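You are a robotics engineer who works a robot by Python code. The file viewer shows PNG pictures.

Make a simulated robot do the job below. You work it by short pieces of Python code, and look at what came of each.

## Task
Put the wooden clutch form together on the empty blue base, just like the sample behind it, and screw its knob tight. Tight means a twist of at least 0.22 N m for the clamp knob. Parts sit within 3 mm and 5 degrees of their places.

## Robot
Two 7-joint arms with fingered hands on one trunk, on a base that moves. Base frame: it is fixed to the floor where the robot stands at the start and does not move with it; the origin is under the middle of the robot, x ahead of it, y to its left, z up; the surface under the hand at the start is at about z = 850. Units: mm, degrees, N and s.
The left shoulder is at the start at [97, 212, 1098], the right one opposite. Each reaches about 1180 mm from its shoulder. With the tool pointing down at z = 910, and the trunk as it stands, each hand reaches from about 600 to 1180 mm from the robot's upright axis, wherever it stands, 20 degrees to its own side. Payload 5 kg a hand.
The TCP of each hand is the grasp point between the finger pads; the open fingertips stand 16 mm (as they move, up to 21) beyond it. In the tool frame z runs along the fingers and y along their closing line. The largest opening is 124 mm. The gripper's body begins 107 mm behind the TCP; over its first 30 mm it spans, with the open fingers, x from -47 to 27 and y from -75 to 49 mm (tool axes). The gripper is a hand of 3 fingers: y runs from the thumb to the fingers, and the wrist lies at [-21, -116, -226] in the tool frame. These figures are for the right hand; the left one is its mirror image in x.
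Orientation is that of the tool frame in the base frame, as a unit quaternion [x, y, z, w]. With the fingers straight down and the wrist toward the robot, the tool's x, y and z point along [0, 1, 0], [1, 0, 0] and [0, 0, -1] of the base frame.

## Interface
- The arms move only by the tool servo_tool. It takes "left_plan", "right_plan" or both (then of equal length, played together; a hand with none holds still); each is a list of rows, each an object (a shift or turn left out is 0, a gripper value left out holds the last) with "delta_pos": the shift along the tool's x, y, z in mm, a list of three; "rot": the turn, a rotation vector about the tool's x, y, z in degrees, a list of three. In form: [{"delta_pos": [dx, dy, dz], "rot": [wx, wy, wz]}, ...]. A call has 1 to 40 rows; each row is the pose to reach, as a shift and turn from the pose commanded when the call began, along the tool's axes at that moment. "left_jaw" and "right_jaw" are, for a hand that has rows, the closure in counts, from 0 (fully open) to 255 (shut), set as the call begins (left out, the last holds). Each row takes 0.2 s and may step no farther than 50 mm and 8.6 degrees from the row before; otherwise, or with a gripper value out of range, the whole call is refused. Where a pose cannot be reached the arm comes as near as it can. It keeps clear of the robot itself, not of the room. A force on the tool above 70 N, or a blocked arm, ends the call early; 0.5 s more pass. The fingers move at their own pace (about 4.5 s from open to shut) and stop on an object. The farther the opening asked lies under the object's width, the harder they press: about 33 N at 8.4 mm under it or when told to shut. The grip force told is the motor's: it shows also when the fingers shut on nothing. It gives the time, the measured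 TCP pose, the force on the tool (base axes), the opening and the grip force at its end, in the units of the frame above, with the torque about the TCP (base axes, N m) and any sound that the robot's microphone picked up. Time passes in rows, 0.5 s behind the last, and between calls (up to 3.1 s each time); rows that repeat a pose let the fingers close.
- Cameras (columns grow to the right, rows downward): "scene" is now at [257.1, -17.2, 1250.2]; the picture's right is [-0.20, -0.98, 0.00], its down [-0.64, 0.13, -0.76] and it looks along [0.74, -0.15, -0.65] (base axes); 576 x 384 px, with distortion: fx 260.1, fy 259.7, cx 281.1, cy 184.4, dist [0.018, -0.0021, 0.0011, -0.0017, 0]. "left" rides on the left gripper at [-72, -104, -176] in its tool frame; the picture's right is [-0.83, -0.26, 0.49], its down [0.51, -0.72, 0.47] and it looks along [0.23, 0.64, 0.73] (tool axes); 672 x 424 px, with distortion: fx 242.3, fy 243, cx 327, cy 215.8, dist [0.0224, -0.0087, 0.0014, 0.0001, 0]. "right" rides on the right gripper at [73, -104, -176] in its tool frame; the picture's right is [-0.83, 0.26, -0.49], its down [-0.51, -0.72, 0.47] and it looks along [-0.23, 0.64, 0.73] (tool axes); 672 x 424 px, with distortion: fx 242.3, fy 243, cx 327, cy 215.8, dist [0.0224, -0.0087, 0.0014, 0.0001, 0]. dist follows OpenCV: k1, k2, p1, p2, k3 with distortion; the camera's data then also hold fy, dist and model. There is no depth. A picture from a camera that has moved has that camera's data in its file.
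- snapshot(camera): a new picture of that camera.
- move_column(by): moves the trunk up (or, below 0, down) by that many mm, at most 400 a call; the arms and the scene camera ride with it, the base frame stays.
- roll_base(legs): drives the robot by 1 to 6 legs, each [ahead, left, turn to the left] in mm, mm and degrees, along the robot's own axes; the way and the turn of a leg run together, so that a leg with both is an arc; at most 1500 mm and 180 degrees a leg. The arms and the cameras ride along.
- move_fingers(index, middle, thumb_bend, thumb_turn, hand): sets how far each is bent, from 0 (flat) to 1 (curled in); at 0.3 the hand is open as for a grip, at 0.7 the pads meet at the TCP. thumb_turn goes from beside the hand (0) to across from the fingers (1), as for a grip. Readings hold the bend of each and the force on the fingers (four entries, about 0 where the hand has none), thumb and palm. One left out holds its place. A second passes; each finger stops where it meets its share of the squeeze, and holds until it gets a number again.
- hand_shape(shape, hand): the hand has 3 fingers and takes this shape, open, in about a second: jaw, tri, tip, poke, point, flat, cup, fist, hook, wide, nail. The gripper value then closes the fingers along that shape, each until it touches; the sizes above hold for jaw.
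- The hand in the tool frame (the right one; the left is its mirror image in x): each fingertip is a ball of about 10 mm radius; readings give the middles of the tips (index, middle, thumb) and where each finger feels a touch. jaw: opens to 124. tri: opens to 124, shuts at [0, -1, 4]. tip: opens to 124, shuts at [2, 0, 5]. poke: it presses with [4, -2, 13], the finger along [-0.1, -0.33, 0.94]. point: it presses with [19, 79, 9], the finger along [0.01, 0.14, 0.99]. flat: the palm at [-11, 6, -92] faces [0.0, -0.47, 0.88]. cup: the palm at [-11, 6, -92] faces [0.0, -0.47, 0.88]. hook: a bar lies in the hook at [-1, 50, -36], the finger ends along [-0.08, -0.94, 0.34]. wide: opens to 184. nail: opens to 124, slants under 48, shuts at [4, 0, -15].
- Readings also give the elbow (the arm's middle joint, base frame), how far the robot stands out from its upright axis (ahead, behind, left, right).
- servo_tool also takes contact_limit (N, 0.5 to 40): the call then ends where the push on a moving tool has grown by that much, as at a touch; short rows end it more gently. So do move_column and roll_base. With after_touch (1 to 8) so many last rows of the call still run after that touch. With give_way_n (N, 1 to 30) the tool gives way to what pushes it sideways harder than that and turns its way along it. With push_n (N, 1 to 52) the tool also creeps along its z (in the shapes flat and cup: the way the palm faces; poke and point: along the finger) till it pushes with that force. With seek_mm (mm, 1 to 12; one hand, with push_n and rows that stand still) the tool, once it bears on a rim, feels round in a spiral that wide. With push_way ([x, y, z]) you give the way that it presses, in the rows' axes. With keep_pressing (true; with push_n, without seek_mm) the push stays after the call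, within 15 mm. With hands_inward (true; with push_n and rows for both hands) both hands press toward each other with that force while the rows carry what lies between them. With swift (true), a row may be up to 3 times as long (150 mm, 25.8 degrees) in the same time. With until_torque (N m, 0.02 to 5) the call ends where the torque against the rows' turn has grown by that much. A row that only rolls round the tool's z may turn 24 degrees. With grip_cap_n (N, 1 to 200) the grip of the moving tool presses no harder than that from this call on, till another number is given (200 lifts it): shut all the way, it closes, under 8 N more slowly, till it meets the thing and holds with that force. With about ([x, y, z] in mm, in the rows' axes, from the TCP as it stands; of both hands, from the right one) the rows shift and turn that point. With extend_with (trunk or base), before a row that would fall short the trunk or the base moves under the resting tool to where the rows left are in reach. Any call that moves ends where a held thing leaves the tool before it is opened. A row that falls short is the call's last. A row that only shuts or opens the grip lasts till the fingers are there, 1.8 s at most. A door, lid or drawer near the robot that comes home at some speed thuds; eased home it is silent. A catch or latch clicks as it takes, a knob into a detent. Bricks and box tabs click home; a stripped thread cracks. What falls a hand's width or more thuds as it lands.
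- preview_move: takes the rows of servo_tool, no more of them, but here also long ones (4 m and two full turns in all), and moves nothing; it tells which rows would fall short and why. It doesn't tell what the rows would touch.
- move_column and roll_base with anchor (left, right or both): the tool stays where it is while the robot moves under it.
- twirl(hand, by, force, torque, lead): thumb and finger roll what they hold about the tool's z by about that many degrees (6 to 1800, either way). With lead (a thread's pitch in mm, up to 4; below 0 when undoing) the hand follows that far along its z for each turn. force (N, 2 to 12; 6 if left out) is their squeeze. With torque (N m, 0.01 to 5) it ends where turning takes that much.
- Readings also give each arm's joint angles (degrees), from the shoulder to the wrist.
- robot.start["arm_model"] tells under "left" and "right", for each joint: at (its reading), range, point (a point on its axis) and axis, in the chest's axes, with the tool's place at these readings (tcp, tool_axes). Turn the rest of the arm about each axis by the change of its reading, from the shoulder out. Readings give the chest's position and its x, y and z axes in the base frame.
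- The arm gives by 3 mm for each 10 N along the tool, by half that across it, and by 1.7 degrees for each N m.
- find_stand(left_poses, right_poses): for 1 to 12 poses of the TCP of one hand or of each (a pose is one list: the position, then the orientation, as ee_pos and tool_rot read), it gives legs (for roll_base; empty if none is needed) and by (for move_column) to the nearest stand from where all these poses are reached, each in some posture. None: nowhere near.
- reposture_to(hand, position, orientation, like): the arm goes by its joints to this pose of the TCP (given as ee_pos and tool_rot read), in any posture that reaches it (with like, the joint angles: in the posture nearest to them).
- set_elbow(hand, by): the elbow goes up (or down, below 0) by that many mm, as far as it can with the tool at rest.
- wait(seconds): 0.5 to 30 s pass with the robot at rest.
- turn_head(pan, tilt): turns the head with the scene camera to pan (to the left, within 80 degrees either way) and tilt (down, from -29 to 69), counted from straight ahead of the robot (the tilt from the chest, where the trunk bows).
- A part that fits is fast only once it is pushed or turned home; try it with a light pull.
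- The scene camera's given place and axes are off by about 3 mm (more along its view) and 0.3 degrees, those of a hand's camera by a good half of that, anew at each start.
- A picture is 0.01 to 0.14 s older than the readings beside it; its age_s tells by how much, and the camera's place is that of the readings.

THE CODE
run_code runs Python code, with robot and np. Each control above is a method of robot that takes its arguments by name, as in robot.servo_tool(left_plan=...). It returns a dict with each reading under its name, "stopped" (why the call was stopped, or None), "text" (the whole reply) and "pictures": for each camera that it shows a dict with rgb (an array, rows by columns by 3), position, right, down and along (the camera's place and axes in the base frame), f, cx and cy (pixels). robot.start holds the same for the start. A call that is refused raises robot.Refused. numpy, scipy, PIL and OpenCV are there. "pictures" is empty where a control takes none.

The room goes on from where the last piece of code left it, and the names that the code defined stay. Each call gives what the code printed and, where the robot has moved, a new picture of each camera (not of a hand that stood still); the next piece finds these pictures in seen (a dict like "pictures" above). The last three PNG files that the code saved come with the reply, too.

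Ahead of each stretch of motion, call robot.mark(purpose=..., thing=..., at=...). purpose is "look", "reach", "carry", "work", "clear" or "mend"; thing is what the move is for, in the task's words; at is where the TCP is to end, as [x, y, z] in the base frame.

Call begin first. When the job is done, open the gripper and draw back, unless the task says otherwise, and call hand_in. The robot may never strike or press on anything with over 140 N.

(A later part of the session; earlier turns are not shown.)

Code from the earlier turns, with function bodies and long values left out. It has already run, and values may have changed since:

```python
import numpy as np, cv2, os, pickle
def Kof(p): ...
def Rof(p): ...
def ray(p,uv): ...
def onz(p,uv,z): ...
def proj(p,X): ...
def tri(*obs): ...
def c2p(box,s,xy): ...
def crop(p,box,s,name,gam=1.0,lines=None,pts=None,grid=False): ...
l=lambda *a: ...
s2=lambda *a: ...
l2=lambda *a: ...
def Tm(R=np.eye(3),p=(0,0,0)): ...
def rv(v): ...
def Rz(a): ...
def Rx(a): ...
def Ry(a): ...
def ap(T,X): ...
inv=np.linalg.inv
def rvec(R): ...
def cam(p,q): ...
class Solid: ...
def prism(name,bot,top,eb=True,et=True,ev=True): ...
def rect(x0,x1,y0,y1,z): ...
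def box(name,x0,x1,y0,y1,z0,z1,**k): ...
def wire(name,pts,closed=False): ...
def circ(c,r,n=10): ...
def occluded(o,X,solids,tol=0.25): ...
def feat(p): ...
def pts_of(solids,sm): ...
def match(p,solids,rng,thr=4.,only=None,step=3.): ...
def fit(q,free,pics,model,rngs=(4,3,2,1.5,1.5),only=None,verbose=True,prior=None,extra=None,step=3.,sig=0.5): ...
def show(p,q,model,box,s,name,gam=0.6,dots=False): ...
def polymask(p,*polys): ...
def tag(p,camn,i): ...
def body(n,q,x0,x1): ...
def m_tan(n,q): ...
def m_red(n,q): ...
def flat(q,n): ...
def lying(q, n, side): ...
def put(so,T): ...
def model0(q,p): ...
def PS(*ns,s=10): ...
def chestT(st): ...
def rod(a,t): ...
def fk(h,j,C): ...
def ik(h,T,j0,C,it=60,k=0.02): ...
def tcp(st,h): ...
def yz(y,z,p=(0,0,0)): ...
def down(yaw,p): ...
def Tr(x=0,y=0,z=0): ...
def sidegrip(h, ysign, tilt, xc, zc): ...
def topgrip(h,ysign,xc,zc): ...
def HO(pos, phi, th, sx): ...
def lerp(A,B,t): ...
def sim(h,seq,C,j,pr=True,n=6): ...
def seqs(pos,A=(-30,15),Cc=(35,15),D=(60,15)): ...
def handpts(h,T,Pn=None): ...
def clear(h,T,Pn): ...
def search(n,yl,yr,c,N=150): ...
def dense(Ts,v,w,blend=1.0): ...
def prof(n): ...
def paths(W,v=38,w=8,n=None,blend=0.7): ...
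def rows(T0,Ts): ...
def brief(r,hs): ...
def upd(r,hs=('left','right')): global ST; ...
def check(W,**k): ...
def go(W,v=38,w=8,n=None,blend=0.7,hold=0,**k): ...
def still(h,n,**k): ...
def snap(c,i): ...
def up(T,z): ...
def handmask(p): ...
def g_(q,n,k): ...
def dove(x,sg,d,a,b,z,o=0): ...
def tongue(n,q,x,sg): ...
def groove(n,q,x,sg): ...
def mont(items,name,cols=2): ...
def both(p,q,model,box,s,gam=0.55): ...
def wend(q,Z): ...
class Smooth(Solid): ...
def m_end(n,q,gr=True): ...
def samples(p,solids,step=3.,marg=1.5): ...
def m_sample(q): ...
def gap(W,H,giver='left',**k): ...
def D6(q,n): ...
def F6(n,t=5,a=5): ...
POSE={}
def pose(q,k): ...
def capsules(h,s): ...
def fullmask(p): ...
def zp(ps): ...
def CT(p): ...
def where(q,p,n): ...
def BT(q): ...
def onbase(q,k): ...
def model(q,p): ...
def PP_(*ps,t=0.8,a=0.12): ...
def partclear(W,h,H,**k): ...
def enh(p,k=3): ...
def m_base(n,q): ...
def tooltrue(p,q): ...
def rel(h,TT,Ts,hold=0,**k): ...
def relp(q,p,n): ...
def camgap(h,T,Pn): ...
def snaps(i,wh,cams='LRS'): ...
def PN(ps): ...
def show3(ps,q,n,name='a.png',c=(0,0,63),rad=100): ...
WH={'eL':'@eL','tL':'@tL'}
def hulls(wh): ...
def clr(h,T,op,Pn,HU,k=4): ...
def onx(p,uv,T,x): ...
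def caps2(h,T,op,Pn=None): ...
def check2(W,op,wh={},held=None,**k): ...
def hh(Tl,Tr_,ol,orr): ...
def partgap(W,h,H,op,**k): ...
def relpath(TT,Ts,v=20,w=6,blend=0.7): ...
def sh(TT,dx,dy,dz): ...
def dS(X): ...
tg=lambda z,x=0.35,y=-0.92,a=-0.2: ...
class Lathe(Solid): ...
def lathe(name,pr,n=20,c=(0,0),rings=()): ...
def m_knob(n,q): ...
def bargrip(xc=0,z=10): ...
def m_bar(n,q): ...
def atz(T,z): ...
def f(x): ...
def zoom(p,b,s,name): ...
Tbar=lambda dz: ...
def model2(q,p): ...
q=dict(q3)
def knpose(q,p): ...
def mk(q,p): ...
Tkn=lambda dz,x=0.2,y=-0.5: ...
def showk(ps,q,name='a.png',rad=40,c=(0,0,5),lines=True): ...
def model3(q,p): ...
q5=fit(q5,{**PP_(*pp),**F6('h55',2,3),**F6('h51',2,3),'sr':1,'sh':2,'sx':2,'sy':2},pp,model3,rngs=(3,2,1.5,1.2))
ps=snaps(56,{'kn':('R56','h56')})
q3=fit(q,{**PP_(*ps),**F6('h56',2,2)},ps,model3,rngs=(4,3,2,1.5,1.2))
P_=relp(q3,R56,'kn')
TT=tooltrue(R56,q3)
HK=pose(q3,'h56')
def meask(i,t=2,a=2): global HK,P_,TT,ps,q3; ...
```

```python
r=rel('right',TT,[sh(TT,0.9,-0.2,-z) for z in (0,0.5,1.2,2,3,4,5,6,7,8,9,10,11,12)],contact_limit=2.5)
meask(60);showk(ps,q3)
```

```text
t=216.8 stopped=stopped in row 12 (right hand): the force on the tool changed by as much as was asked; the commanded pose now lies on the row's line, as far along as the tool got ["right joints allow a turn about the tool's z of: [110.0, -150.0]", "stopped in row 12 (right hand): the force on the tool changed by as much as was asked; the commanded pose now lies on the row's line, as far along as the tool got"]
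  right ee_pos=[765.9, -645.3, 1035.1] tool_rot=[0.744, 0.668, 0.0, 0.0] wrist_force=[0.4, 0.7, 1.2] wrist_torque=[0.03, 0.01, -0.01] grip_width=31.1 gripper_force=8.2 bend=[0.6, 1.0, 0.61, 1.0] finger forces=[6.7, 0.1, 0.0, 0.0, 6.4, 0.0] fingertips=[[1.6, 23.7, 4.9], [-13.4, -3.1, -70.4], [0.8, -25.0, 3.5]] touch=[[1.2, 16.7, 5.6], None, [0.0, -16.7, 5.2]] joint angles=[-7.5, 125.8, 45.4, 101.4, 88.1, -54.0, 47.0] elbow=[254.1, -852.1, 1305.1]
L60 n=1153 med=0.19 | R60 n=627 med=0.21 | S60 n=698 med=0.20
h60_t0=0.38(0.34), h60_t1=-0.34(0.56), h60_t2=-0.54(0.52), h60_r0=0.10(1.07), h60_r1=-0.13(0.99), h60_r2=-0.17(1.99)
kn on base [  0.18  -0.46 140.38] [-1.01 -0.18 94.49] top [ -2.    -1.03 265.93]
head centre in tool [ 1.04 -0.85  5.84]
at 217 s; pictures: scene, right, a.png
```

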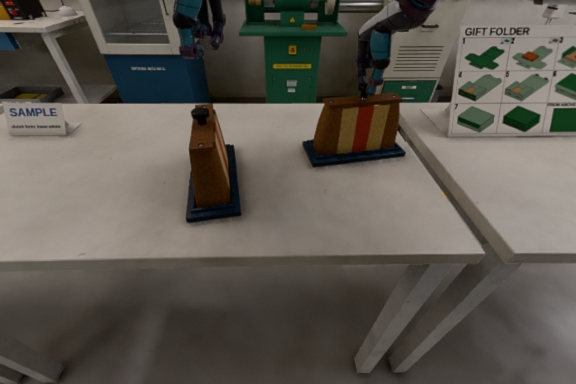

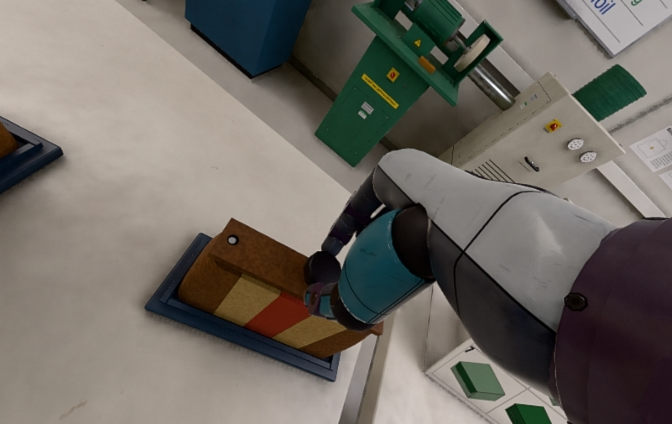

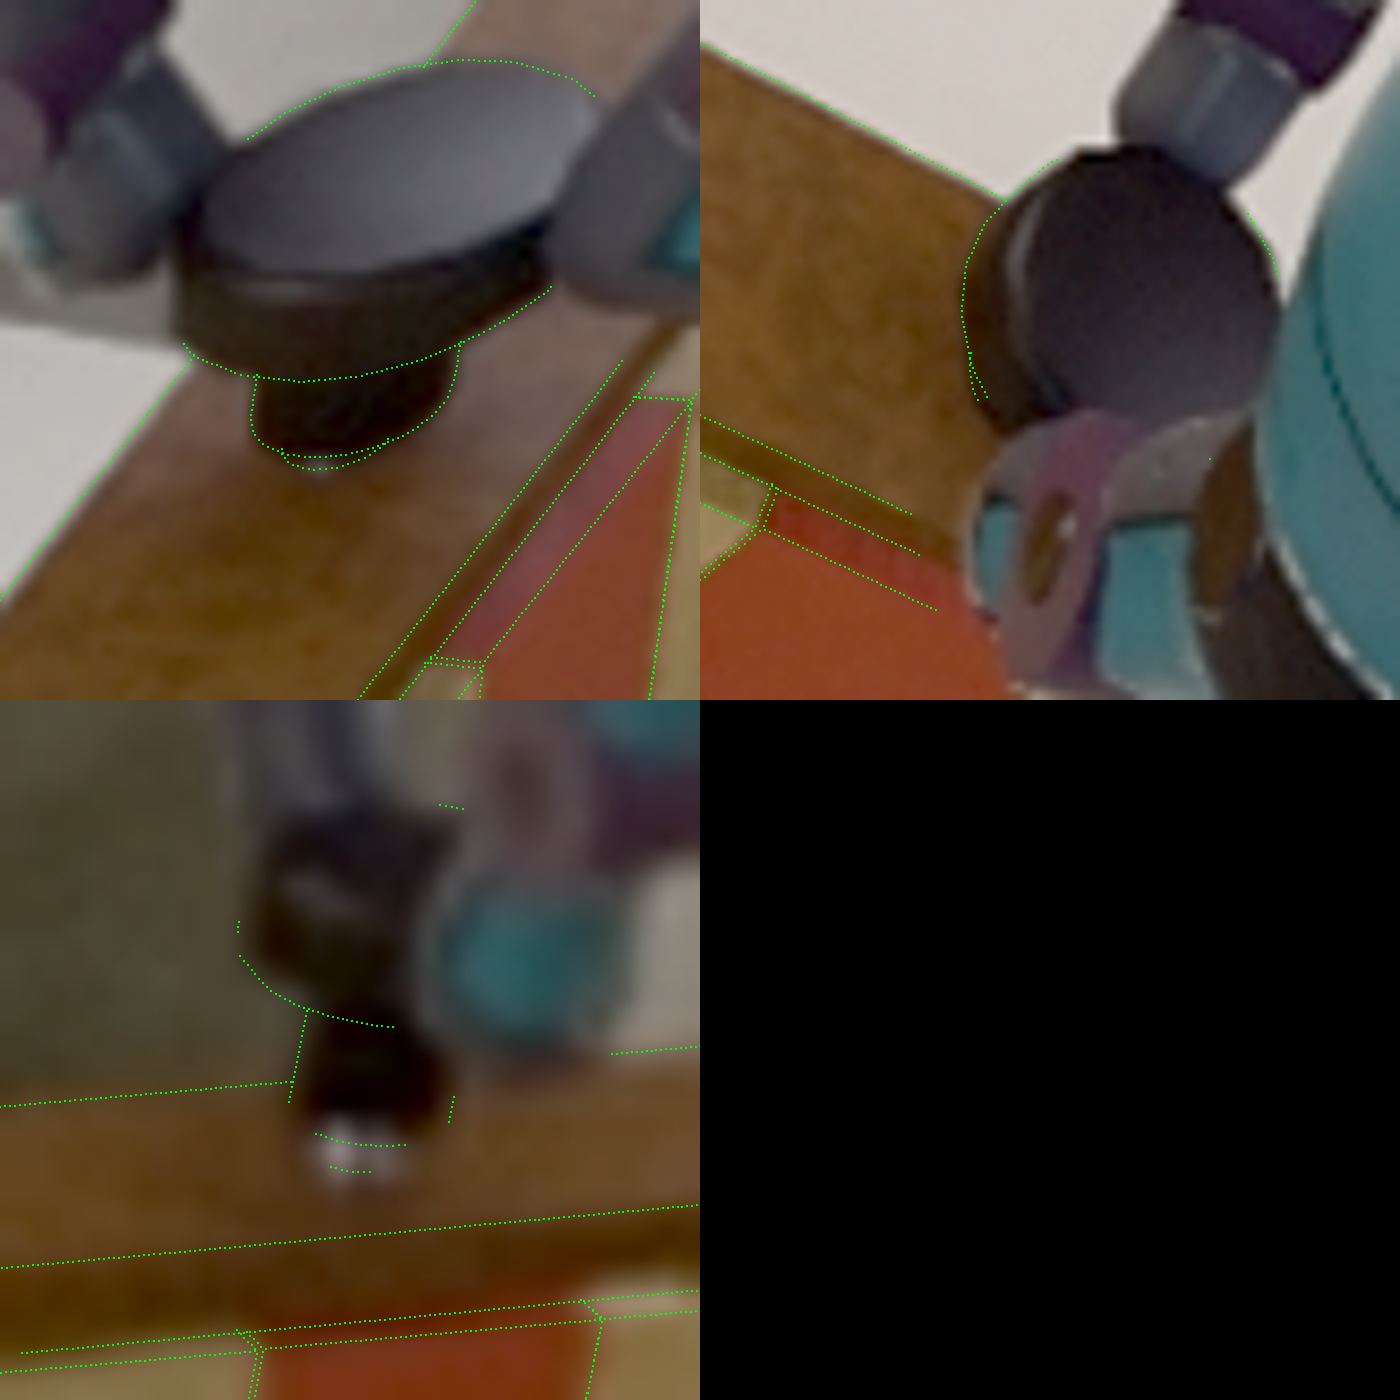

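```python
robot.mark(purpose='work',thing='clamp knob: screw it tight',at=[766.5,-645.3,1030.0])
r=robot.twirl(hand='right',by=360,force=7,torque=0.3,lead=1.5);print(r['text'][-900:]);upd(r,['right'])
meask(61);showk(ps,q3)
```

```text
angles: [138.9, 32.4, -80.3, 93.2, 80.3, -76.5, 37.5]
left_elbow: [517.9, 154.8, 1209.2]
right_ee_pos: [766.7, -646.4, 1033.6]
right_tool_rot: [0.744, 0.668, 0.0, 0.0]
right_wrist_force: [-0.5, 0.5, 0.2]
right_wrist_torque: [0.0, 0.02, -0.01]
right_grip_width: 33.4
right_gripper_force: 0.0
right_shape: tip
right_bend: [0.59, 0.96, 0.61, 1.0]
right_finger forces: [0.0, 0.0, 0.1, 0.0, 0.0, 0.0]
right_fingertips: [[10.0, 27.1, 5.3], [-12.7, -3.8, -62.1], [-8.2, -28.6, 4.6]]
right_joint angles: [-7.5, 125.8, 45.3, 101.5, 87.9, -53.9, 47.2]
right_elbow: [254.1, -852.1, 1305.1]
trunk travel left (down, up): [-292.0, 271.0]
robot x, y, heading: [-17.1, -243.6, -4.1]
stands out: [897.0, 295.0, 524.0, 681.0]
chest position: [59.9, -248.8, 1114.4]
chest axes: [[0.8134, -0.062, -0.5784], [0.076, 0.9971, 0.0], [0.5768, -0.044, 0.8157]]
head pan, tilt: [-11.8, 40.9]
fingers rolled: 359.0
strokes: 10
t=237.3 stopped=None ['fingers rolled: 359.0', 'strokes: 10']
  right ee_pos=[766.7, -646.4, 1033.6] tool_rot=[0.744, 0.668, 0.0, 0.0] wrist_force=[-0.5, 0.5, 0.2] wrist_torque=[0.0, 0.02, -0.01] grip_width=33.4 gripper_force=0.0 bend=[0.59, 0.96, 0.61, 1.0] finger forces=[0.0, 0.0, 0.1, 0.0, 0.0, 0.0] fingertips=[[10.0, 27.1, 5.3], [-12.7, -3.8, -62.1], [-8.2, -28.6, 4.6]] joint angles=[-7.5, 125.8, 45.3, 101.5, 87.9, -53.9, 47.2] elbow=[254.1, -852.1, 1305.1]
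L61 n=1168 med=0.22 | R61 n=641 med=0.27 | S61 n=696 med=0.19
h61_t0=-0.56(0.30), h61_t1=0.56(0.51), h61_t2=-0.41(0.47), h61_r0=-0.25(0.95), h61_r1=-0.17(0.74), h61_r2=-0.08(1.97)
kn on base [ -0.1   -0.28 138.72] [-1.25 -0.06 94.34] top [ -2.82  -0.61 264.25]
head centre in tool [ 1.62 -1.54  6.26]
at 237 s; pictures: scene, a.png
```

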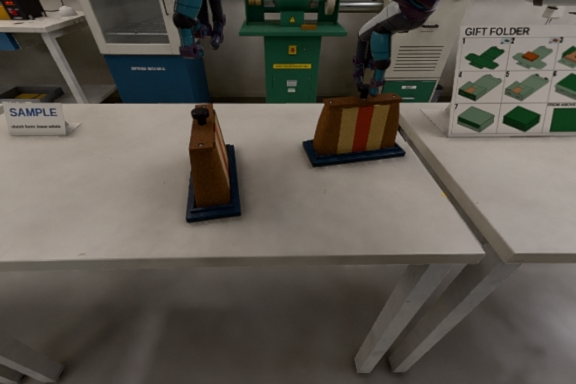

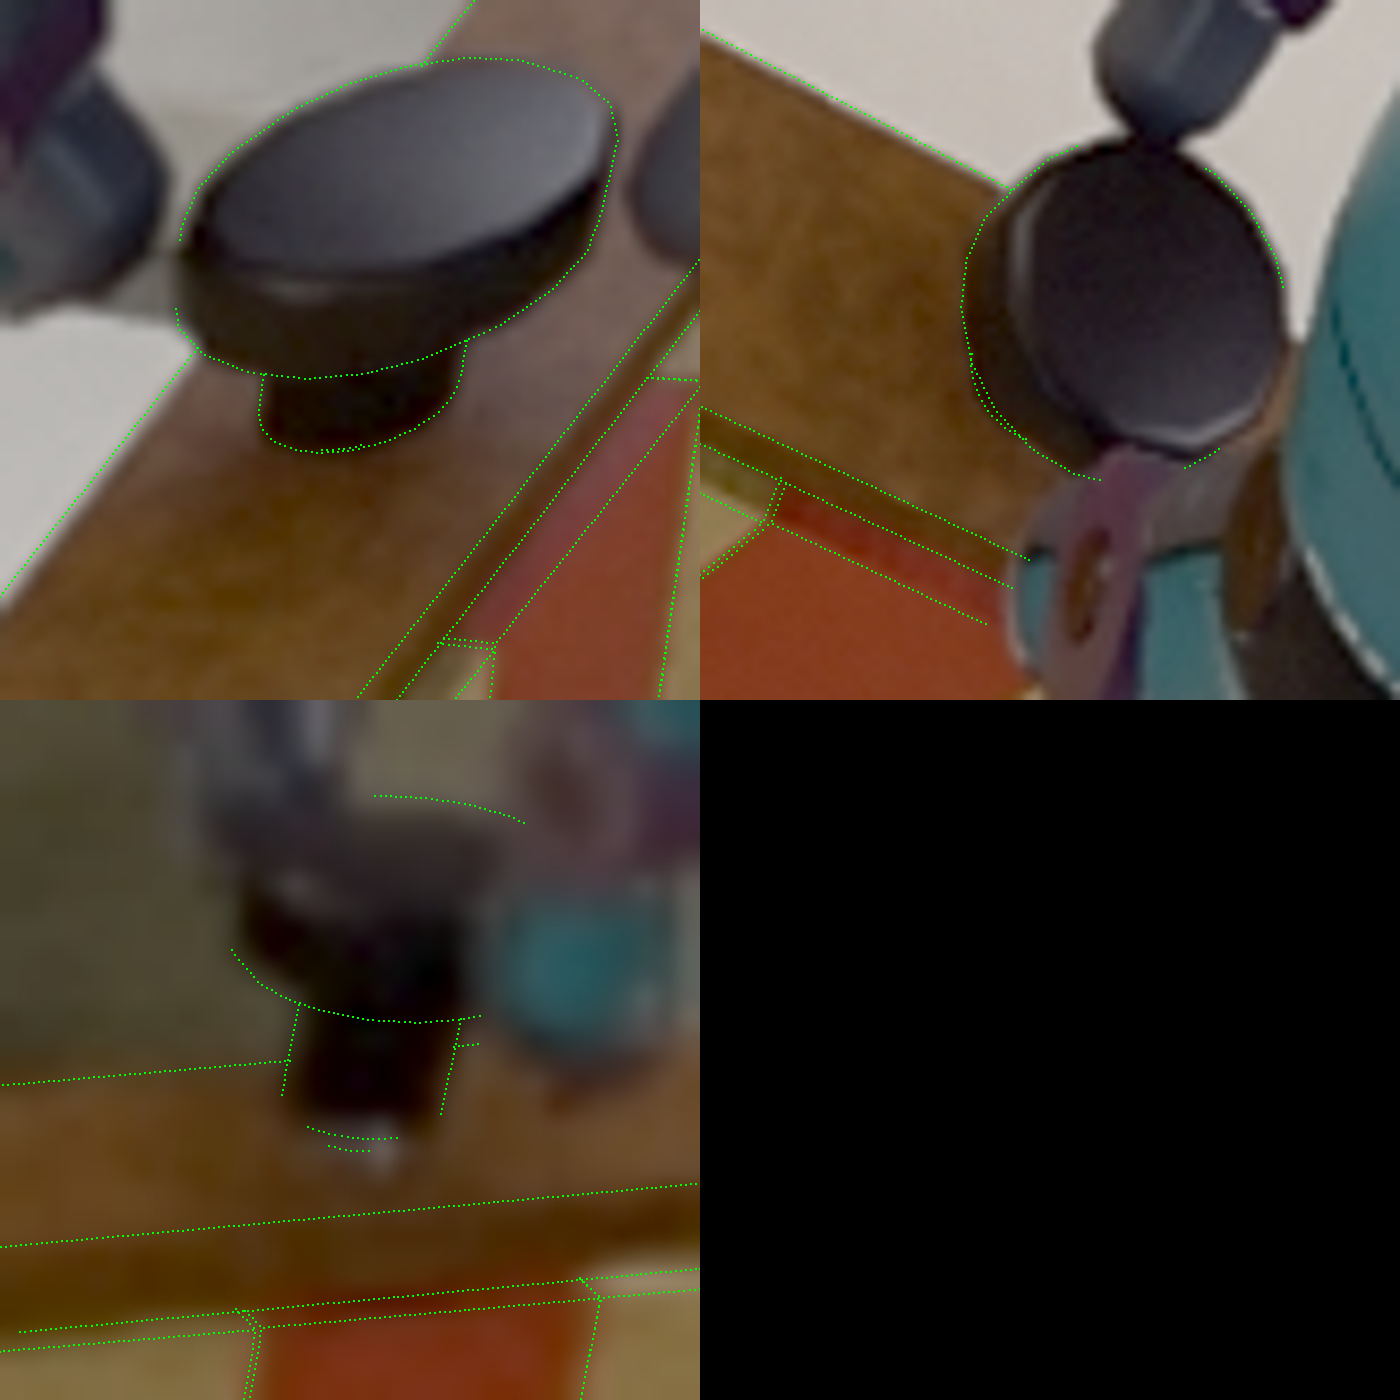

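```python
r=robot.twirl(hand='right',by=1000,force=7,torque=0.3,lead=1.7);print(r['text'][-300:]);upd(r,['right'])
meask(62);showk(ps,q3)
```

```text
y, heading: [-17.1, -243.6, -4.1]
stands out: [897.0, 295.0, 524.0, 668.0]
chest position: [59.7, -248.7, 1114.4]
chest axes: [[0.8135, -0.062, -0.5783], [0.076, 0.9971, 0.0], [0.5766, -0.0439, 0.8159]]
head pan, tilt: [-11.8, 40.9]
fingers rolled: 813.0
strokes: 22
stopped: the grip shut on nothing
t=309.3 stopped=the grip shut on nothing ['fingers rolled: 813.0', 'strokes: 22', 'stopped: the grip shut on nothing']
  right ee_pos=[769.4, -639.8, 1045.4] tool_rot=[0.244, 0.97, 0.005, -0.007] wrist_force=[-0.3, 0.9, 1.4] mean force=[-1.29, -1.43, 1.25] wrist_torque=[0.0, -0.01, 0.01] grip_width=0.1 gripper_force=20.0 bend=[0.71, 0.99, 0.68, 1.0] finger forces=[0.0, 0.1, 0.0, 0.0, 0.0, 0.0] fingertips=[[3.8, 2.4, 5.1], [-12.5, -4.0, -67.6], [-0.6, -10.7, 2.0]] joint angles=[-24.2, 125.9, 63.0, 79.2, 135.8, -66.7, -50.3] elbow=[303.3, -852.8, 1242.6]
L62 n=1177 med=0.24 | R62 n=1140 med=0.24 | S62 n=699 med=0.23
h62_t0=1.33(1.20), h62_t1=0.72(1.00), h62_t2=-0.94(1.12), h62_r0=-0.09(1.85), h62_r1=0.69(1.80), h62_r2=0.02(2.00)
kn on base [ -5.13  -1.68 149.39] [ -0.37  -0.18 162.13] top [ -4.99  -2.58 274.95]
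head centre in tool [ 2.51 -0.01  7.21]
at 309 s; pictures: scene, right, a.png
```

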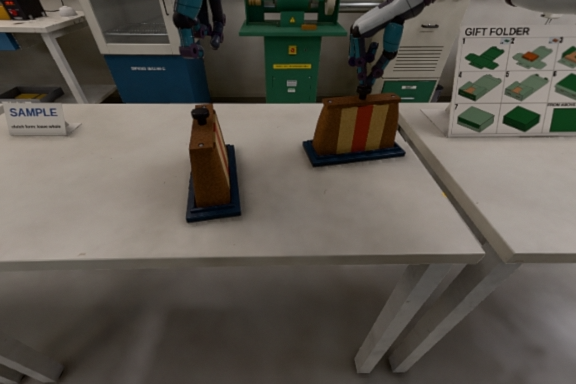

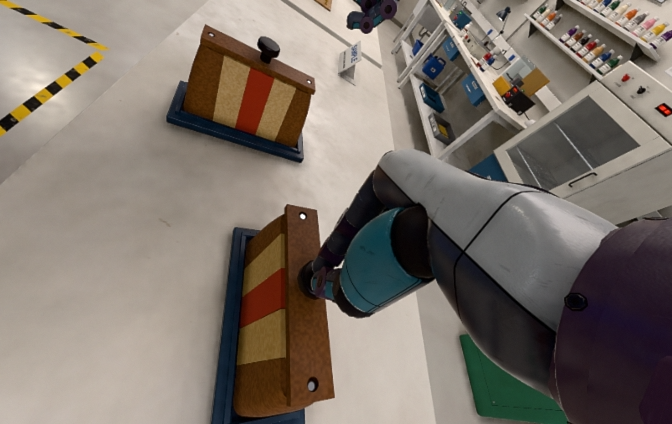

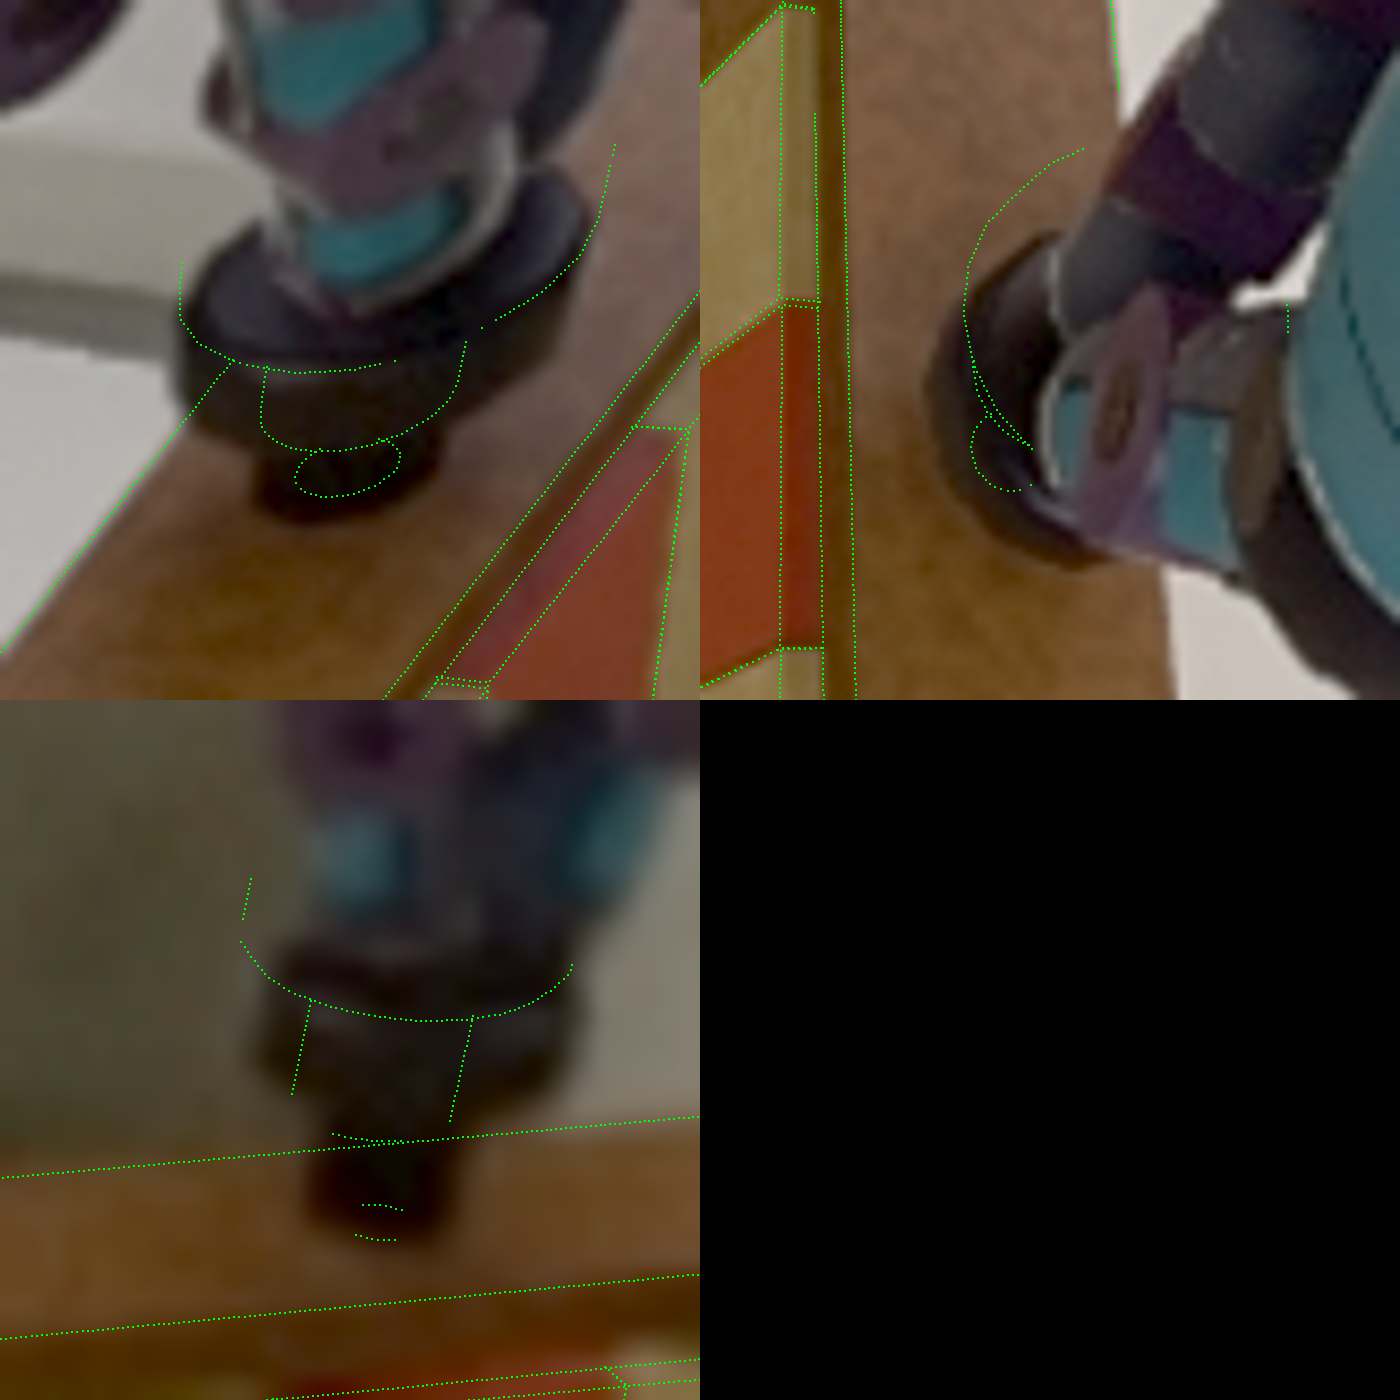

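```python
print([l for l in r['text'].split('\n') if 'sound' in l or 'heard' in l])
POSE['knW']=BT(q)@Tr(0,-0.4,q['H']+10);WH['kn']='knW'
ps=snaps(63,{})
q3=fit(q,{**PP_(*ps),**F6('knW',2,1),**F6('barW',2,2),**PS('B',s=3),**PS('@eL','@tL','@eR','@tR','@rd',s=1)},ps,model2,rngs=(4,3,2,1.5,1.2))
relp(q3,R63,'kn');relp(q3,R63,'br')
TT=tooltrue(R63,q3);print(np.round(ap(inv(TT)@pose(q3,'knW'),(0,0,22.4)),2))
show3(ps,q3,'br',c=(0,0,-40),rad=150)
```

```text
[]
L63 n=1217 med=0.17 | R63 n=1253 med=0.18 | S63 n=705 med=0.19
knW_t0=-1.51(0.46), knW_t1=1.03(0.41), knW_t2=-0.89(0.35), knW_r0=0.06(0.82), knW_r1=-0.09(0.89), knW_r2=-0.05(1.00), barW_t0=1.92(0.21), barW_t1=-0.35(0.24), barW_t2=0.29(0.23), barW_r0=0.03(0.31), barW_r1=0.07(0.16), barW_r2=0.27(0.09), B_x=767.31(0.22), B_y=-645.67(0.17), B_a=-94.82(0.06), @eL_x=58.81(0.21), @eL_y=0.45(0.16), @eL_a=-0.48(0.30), @tL_x=38.81(0.19), @tL_y=0.55(0.13), @tL_a=-0.58(0.24), @eR_x=-61.16(0.24), @eR_y=0.46(0.16), @eR_a=179.42(0.45), @tR_x=-41.32(0.21), @tR_y=0.47(0.13), @tR_a=179.75(0.26), @rd_x=-1.07(0.23), @rd_y=0.73(0.13), @rd_a=-0.09(0.25)
kn on base [ -1.53   0.97 134.68] [ 0.06 -0.09  0.02] top [ -1.72   0.84 260.25]
br on base [ -1.84   1.11 125.83] [  -0.26    0.01 -179.66] top [ -1.85   0.53 251.4 ]
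[-0.99 -4.06 20.96]
at 309 s; pictures: a.png
```

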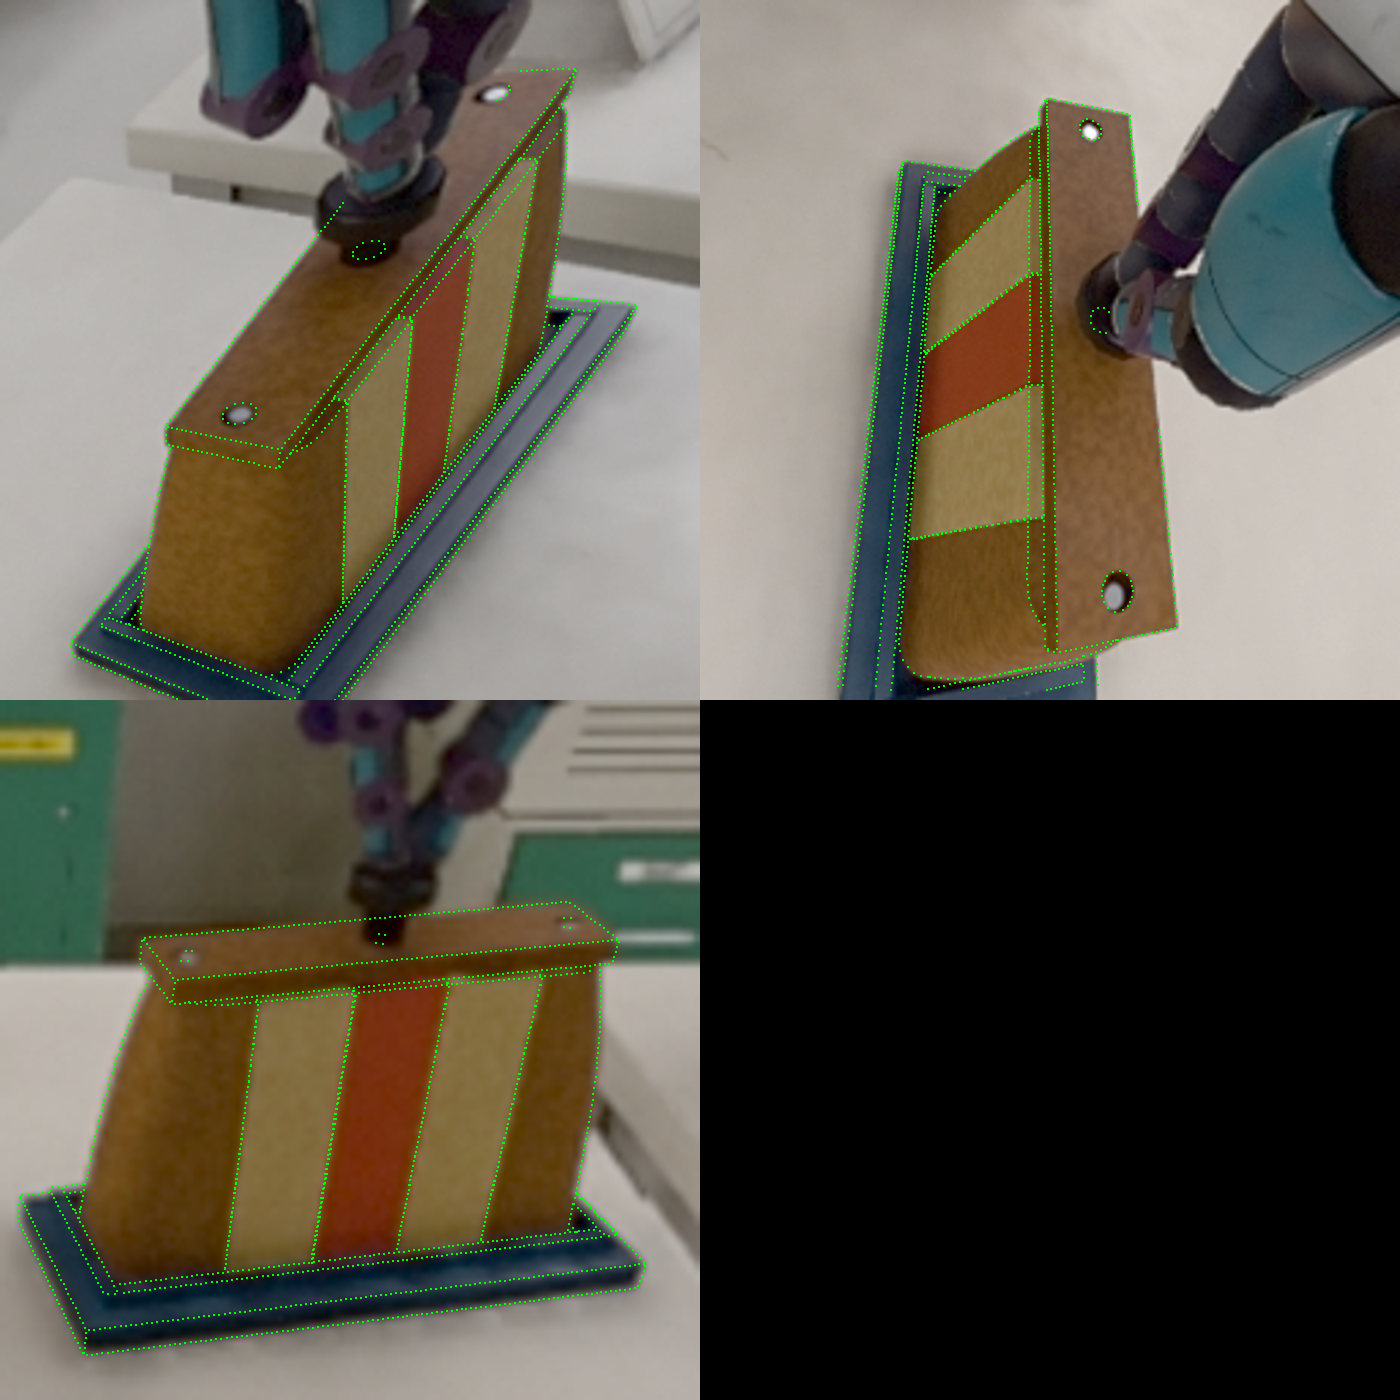

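```python
q=dict(q3)
for k in ('knW','barW'):
    POSE[k]=pose(q,k)
    for kk in F6(k): q.pop(kk,None)
KC=ap(BT(q),(-0.6,0.6,q['H']+10+20.5))
Tk=lambda dz,yaw=61.8,ox=-2: down(yaw,KC+[0,0,dz])@Tr(-ox,1.0,-4.3)
robot.mark(purpose='mend',thing='clamp knob: tips slid off, grip anew with three fingers',at=[float(v) for v in Tk(0)[:3,3]])
print(TT[:3,3],Tk(25)[:3,3])
r=rel('right',TT,[up(TT,4),Tk(25)])
r=upd(robot.hand_shape(shape='tri',hand='right'),['right'])
r=rel('right',Tk(25),[Tk(z) for z in 25*(1-prof(12)[0])],right_jaw=158)
ps=snaps(64,{})
q3=fit(q,{**PP_(*ps),**F6('knW',2,1),**F6('barW',2,2),**PS('@eL','@tL','@eR','@tR','@rd',s=1)},ps,model2,rngs=(4,3,2,1.5,1.2))
relp(q3,R64,'kn');relp(q3,R64,'br')
TT=tooltrue(R64,q3);print(np.round(ap(inv(TT)@pose(q3,'knW'),(0,0,22.4)),2));showk(ps,q3,rad=60)
```

```text
[ 769.65 -640.47 1043.24] [ 766.67 -643.29 1050.52]
t=310.2 stopped=None ["right joints allow a turn about the tool's z of: [180.0, -80.0]"]
  right ee_pos=[764.0, -642.3, 1051.3] tool_rot=[0.243, 0.97, -0.001, 0.0] wrist_force=[-1.0, 1.0, -0.5] wrist_torque=[0.0, -0.04, 0.02] grip_width=0.1 gripper_force=3.3 bend=[0.7, 1.0, 0.69, 1.0] finger forces=[0.1, 0.0, 0.0, 0.0, 0.0, 0.0] fingertips=[[4.9, 2.0, 3.6], [-12.4, -1.8, -72.3], [-0.5, -14.3, 3.4]] joint angles=[-23.1, 125.4, 62.8, 80.2, 134.7, -66.8, -49.7] elbow=[296.7, -853.7, 1245.1]
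t=311.1 stopped=None []
  right ee_pos=[764.5, -642.1, 1050.8] tool_rot=[0.243, 0.97, -0.001, -0.001] wrist_force=[0.1, 0.2, -0.3] wrist_torque=[0.02, 0.04, -0.02] grip_width=113.8 gripper_force=0.1 bend=[0.32, 0.35, 0.34, 0.98] finger forces=[0.0, 0.1, 0.1, 0.0, 0.0, 0.0] fingertips=[[11.6, 65.7, 6.1], [-12.1, 64.3, 5.7], [0.4, -70.9, 2.3]] joint angles=[-23.1, 125.5, 62.8, 80.1, 134.8, -66.8, -49.7] elbow=[299.9, -852.5, 1250.7]
t=315.6 stopped=None ["right joints allow a turn about the tool's z of: [180.0, -80.0]"]
  right ee_pos=[765.5, -644.7, 1025.2] tool_rot=[0.243, 0.97, -0.001, -0.001] wrist_force=[0.5, 0.3, 0.1] wrist_torque=[-0.02, 0.0, -0.01] grip_width=47.1 gripper_force=0.0 bend=[0.55, 0.55, 0.55, 1.0] finger forces=[0.1, 0.0, 0.0, 0.0, 0.0, 0.1] fingertips=[[11.9, 33.3, 5.4], [-11.5, 32.9, 5.4], [0.4, -34.5, 3.4]] joint angles=[-24.6, 125.0, 62.3, 80.9, 134.4, -64.9, -50.6] elbow=[300.6, -857.3, 1240.5]
L64 n=1191 med=0.17 | R64 n=1292 med=0.15 | S64 n=700 med=0.19
knW_t0=0.15(0.42), knW_t1=-0.05(0.43), knW_t2=0.44(0.32), knW_r0=-0.24(0.90), knW_r1=0.01(0.92), knW_r2=-0.03(1.00), barW_t0=-0.01(0.14), barW_t1=0.01(0.17), barW_t2=0.06(0.25), barW_r0=0.19(0.35), barW_r1=-0.16(0.18), barW_r2=0.09(0.10), @eL_x=58.70(0.20), @eL_y=0.47(0.15), @eL_a=-0.49(0.31), @tL_x=38.77(0.17), @tL_y=0.62(0.11), @tL_a=-0.58(0.22), @eR_x=-61.13(0.22), @eR_y=0.50(0.13), @eR_a=179.23(0.41), @tR_x=-41.43(0.20), @tR_y=0.55(0.11), @tR_a=179.89(0.25), @rd_x=-1.14(0.21), @rd_y=0.83(0.11), @rd_a=0.00(0.24)
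kn on base [ -1.37   0.92 135.12] [-0.18 -0.08 -0.01] top [ -1.54   1.31 260.69]
br on base [ -1.82   1.1  125.89] [  -0.07   -0.15 -179.56] top [ -1.49   0.95 251.45]
[-1.53  0.75  2.06]
at 316 s; pictures: scene, right, a.png
```

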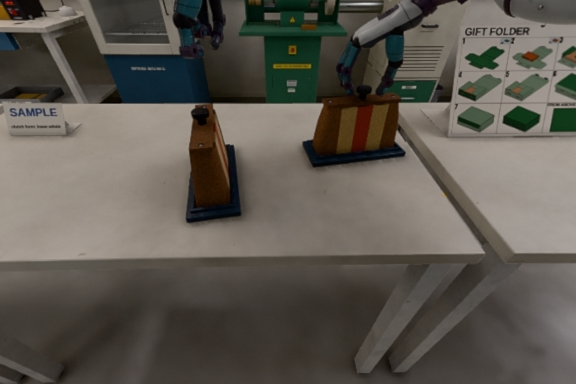

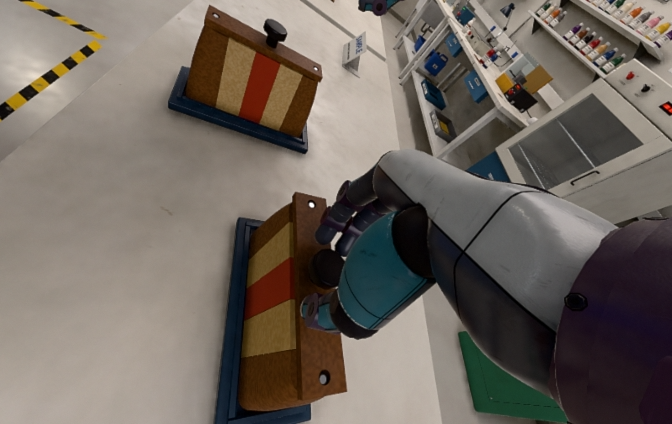

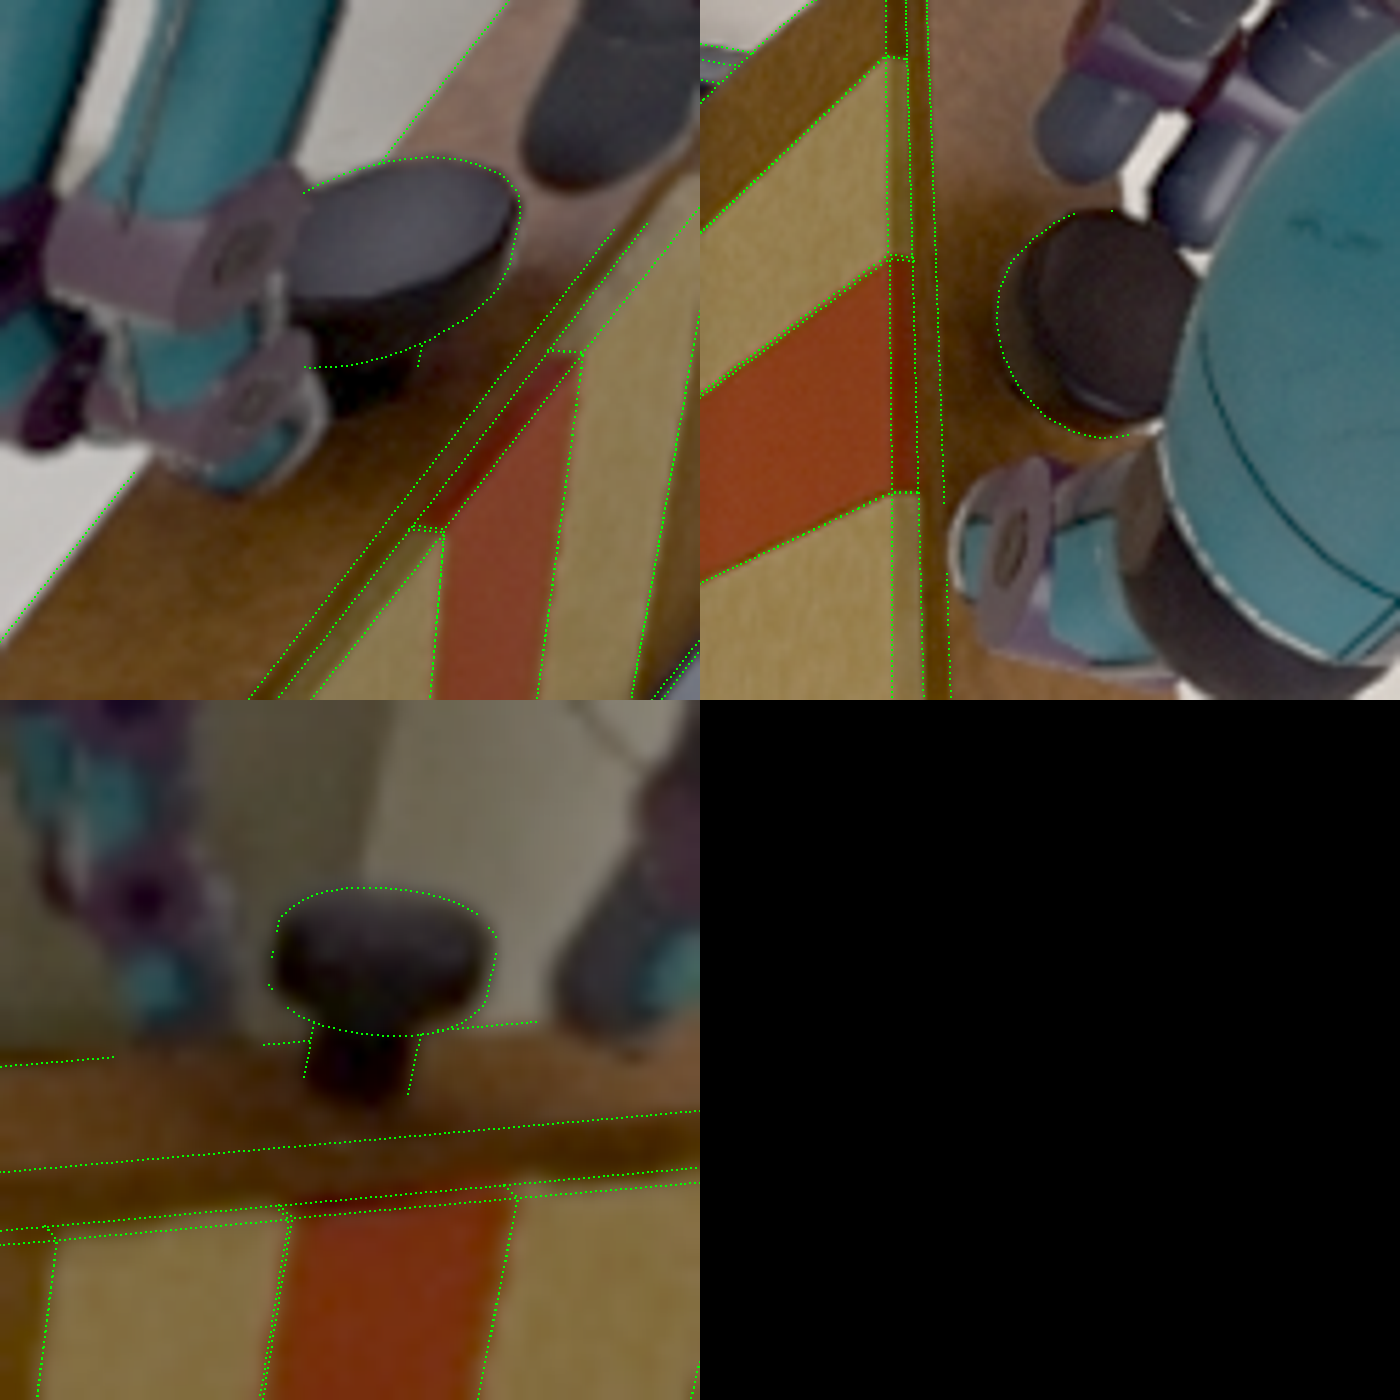

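```python
r=rel('right',TT,[TT@Tr(-1.5,-0.3,-0.6)],hold=5,right_jaw=255,grip_cap_n=20)
def measall(i):
    global q3,ps,TT
    ps=snaps(i,{})
    q3=fit(q,{**PP_(*ps),**F6('knW',2,1),**F6('barW',2,2),**PS('B',s=3),**PS('@eL','@tL','@eR','@tR','@rd',s=1)},ps,model2,rngs=(4,3,2,1.5,1.2))
    relp(q3,ps[1],'kn');relp(q3,ps[1],'br')
    TT=tooltrue(ps[1],q3);kc=ap(inv(TT)@pose(q3,'knW'),(0,0,22.4));print(np.round(kc,2));return kc
kc=measall(65)
```

```text
t=317.3 stopped=None ["right joints allow a turn about the tool's z of: [180.0, -80.0]"]
  right ee_pos=[766.8, -644.9, 1026.4] tool_rot=[0.243, 0.97, 0.0, -0.001] wrist_force=[0.0, -0.7, 0.6] mean force=[0.34, 0.33, 0.13] wrist_torque=[0.03, -0.02, 0.0] grip_width=27.3 gripper_force=14.7 bend=[0.61, 0.61, 0.61, 1.0] finger forces=[5.4, 6.9, 0.0, 0.0, 12.5, 0.1] fingertips=[[10.9, 23.3, 5.0], [-11.8, 23.2, 5.0], [0.0, -25.0, 3.3]] touch=[[9.9, 17.2, 6.7], [-9.1, 17.0, 5.0], [-0.6, -15.7, 4.0]] joint angles=[-24.7, 125.1, 62.3, 80.7, 134.5, -65.1, -50.7] elbow=[302.3, -853.7, 1238.5]
L65 n=1202 med=0.17 | R65 n=1298 med=0.16 | S65 n=695 med=0.19
knW_t0=0.87(0.58), knW_t1=0.46(0.55), knW_t2=0.05(0.47), knW_r0=-0.19(0.95), knW_r1=0.04(0.98), knW_r2=-0.00(1.00), barW_t0=-0.44(0.20), barW_t1=0.17(0.25), barW_t2=-0.01(0.29), barW_r0=0.08(0.33), barW_r1=-0.04(0.20), barW_r2=0.12(0.11), B_x=767.27(0.22), B_y=-645.63(0.16), B_a=-94.80(0.06), @eL_x=58.87(0.19), @eL_y=0.55(0.15), @eL_a=-0.49(0.31), @tL_x=38.82(0.17), @tL_y=0.64(0.12), @tL_a=-0.42(0.23), @eR_x=-61.07(0.23), @eR_y=0.61(0.15), @eR_a=179.22(0.42), @tR_x=-41.36(0.20), @tR_y=0.63(0.13), @tR_a=179.85(0.25), @rd_x=-0.95(0.22), @rd_y=0.83(0.12), @rd_a=-0.20(0.25)
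kn on base [ -0.62   1.47 134.73] [-0.13 -0.05 -0.01] top [ -0.72   1.76 260.3 ]
br on base [ -1.36   0.98 125.82] [  -0.18   -0.04 -179.56] top [ -1.28   0.58 251.39]
[-1.1   0.53  2.85]
at 317 s; pictures: scene, right
```

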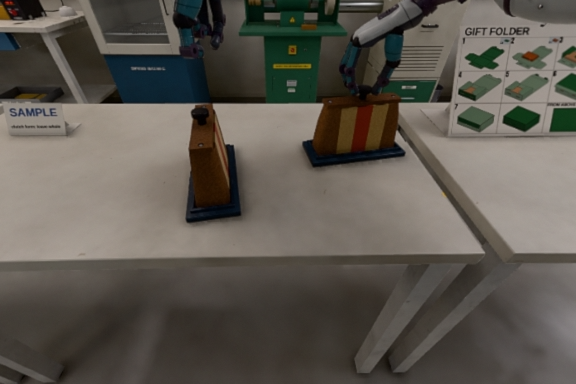

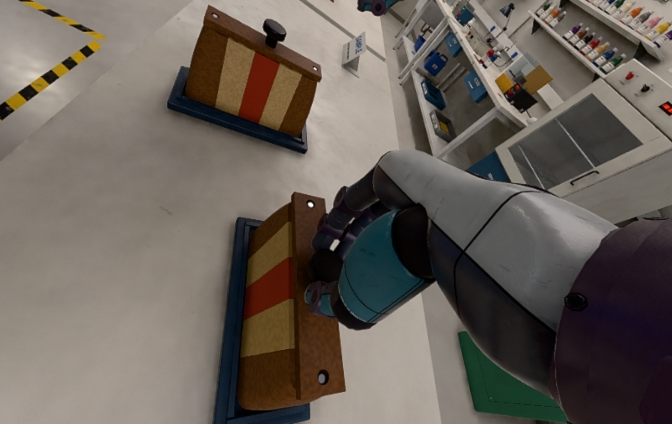

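```python
robot.mark(purpose='work',thing='clamp knob: tighten to at least 0.22 N m',at=[766.8,-644.9,1026.4])
pl=[{'rot':[0,0,float(a)]} for a in [0.3,1]+list(np.arange(3,60,2.5))]
r=upd(robot.servo_tool(right_plan=pl,until_torque=0.3,about=[-0.6,0.6,0]),['right'])
print(r['text'][-400:])
kc=measall(66)
```

```text
t=320.2 stopped=stopped in row 9 (right hand): the torque grew by the amount asked; the commanded pose is now the measured one ["right joints allow a turn about the tool's z of: [170.0, -90.0]", 'stopped in row 9 (right hand): the torque grew by the amount asked; the commanded pose is now the measured one']
  right ee_pos=[767.8, -644.9, 1026.5] tool_rot=[0.356, 0.934, 0.001, 0.0] wrist_force=[-3.4, -0.1, 0.1] wrist_torque=[-0.01, 0.05, 0.29] grip_width=26.3 gripper_force=20.6 bend=[0.62, 0.61, 0.62, 1.0] finger forces=[11.8, 7.7, 0.0, 0.0, 18.2, 0.1] fingertips=[[12.5, 22.2, 5.2], [-13.2, 23.4, 4.9], [-2.5, -23.4, 3.0]] touch=[[9.1, 16.0, 4.5], [-9.2, 16.7, 5.3], [-2.3, -15.8, 4.3]] joint angles=[-20.4, 123.4, 58.0, 86.1, 128.4, -57.0, -34.7] elbow=[280.3, -859.1, 1247.3]
runk travel left (down, up): [-292.0, 271.0]
robot x, y, heading: [-17.1, -243.6, -4.1]
stands out: [897.0, 295.0, 524.0, 683.0]
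chest position: [59.8, -248.9, 1114.4]
chest axes: [[0.8135, -0.062, -0.5783], [0.0761, 0.9971, 0.0001], [0.5766, -0.044, 0.8158]]
head pan, tilt: [-11.8, 40.9]
stopped in row 9 (right hand): the torque grew by the amount asked; the commanded pose is now the measured one
L66 n=1181 med=0.23 | R66 n=1326 med=0.17 | S66 n=693 med=0.19
knW_t0=0.95(0.85), knW_t1=1.28(0.75), knW_t2=0.44(0.68), knW_r0=-0.21(0.93), knW_r1=0.09(0.96), knW_r2=0.01(1.00), barW_t0=-0.41(0.19), barW_t1=-0.67(0.25), barW_t2=0.56(0.28), barW_r0=1.13(0.31), barW_r1=0.03(0.20), barW_r2=-1.51(0.12), B_x=767.20(0.21), B_y=-645.52(0.15), B_a=-94.87(0.05), @eL_x=58.61(0.22), @eL_y=-0.62(0.17), @eL_a=-0.45(0.32), @tL_x=39.06(0.18), @tL_y=-0.25(0.14), @tL_a=-1.24(0.26), @eR_x=-61.14(0.23), @eR_y=1.63(0.18), @eR_a=179.10(0.45), @tR_x=-41.42(0.23), @tR_y=1.51(0.16), @tR_a=179.73(0.35), @rd_x=-0.08(0.23), @rd_y=1.01(0.14), @rd_a=-2.15(0.30)
kn on base [ -0.44   2.37 135.13] [-0.16  0.    0.08] top [ -0.44   2.72 260.69]
br on base [ -1.29   1.9  126.4 ] [  0.86   0.05 178.88] top [ -1.36   3.8  251.95]
[-1.4   0.39  3.02]
at 320 s; pictures: scene, right
```

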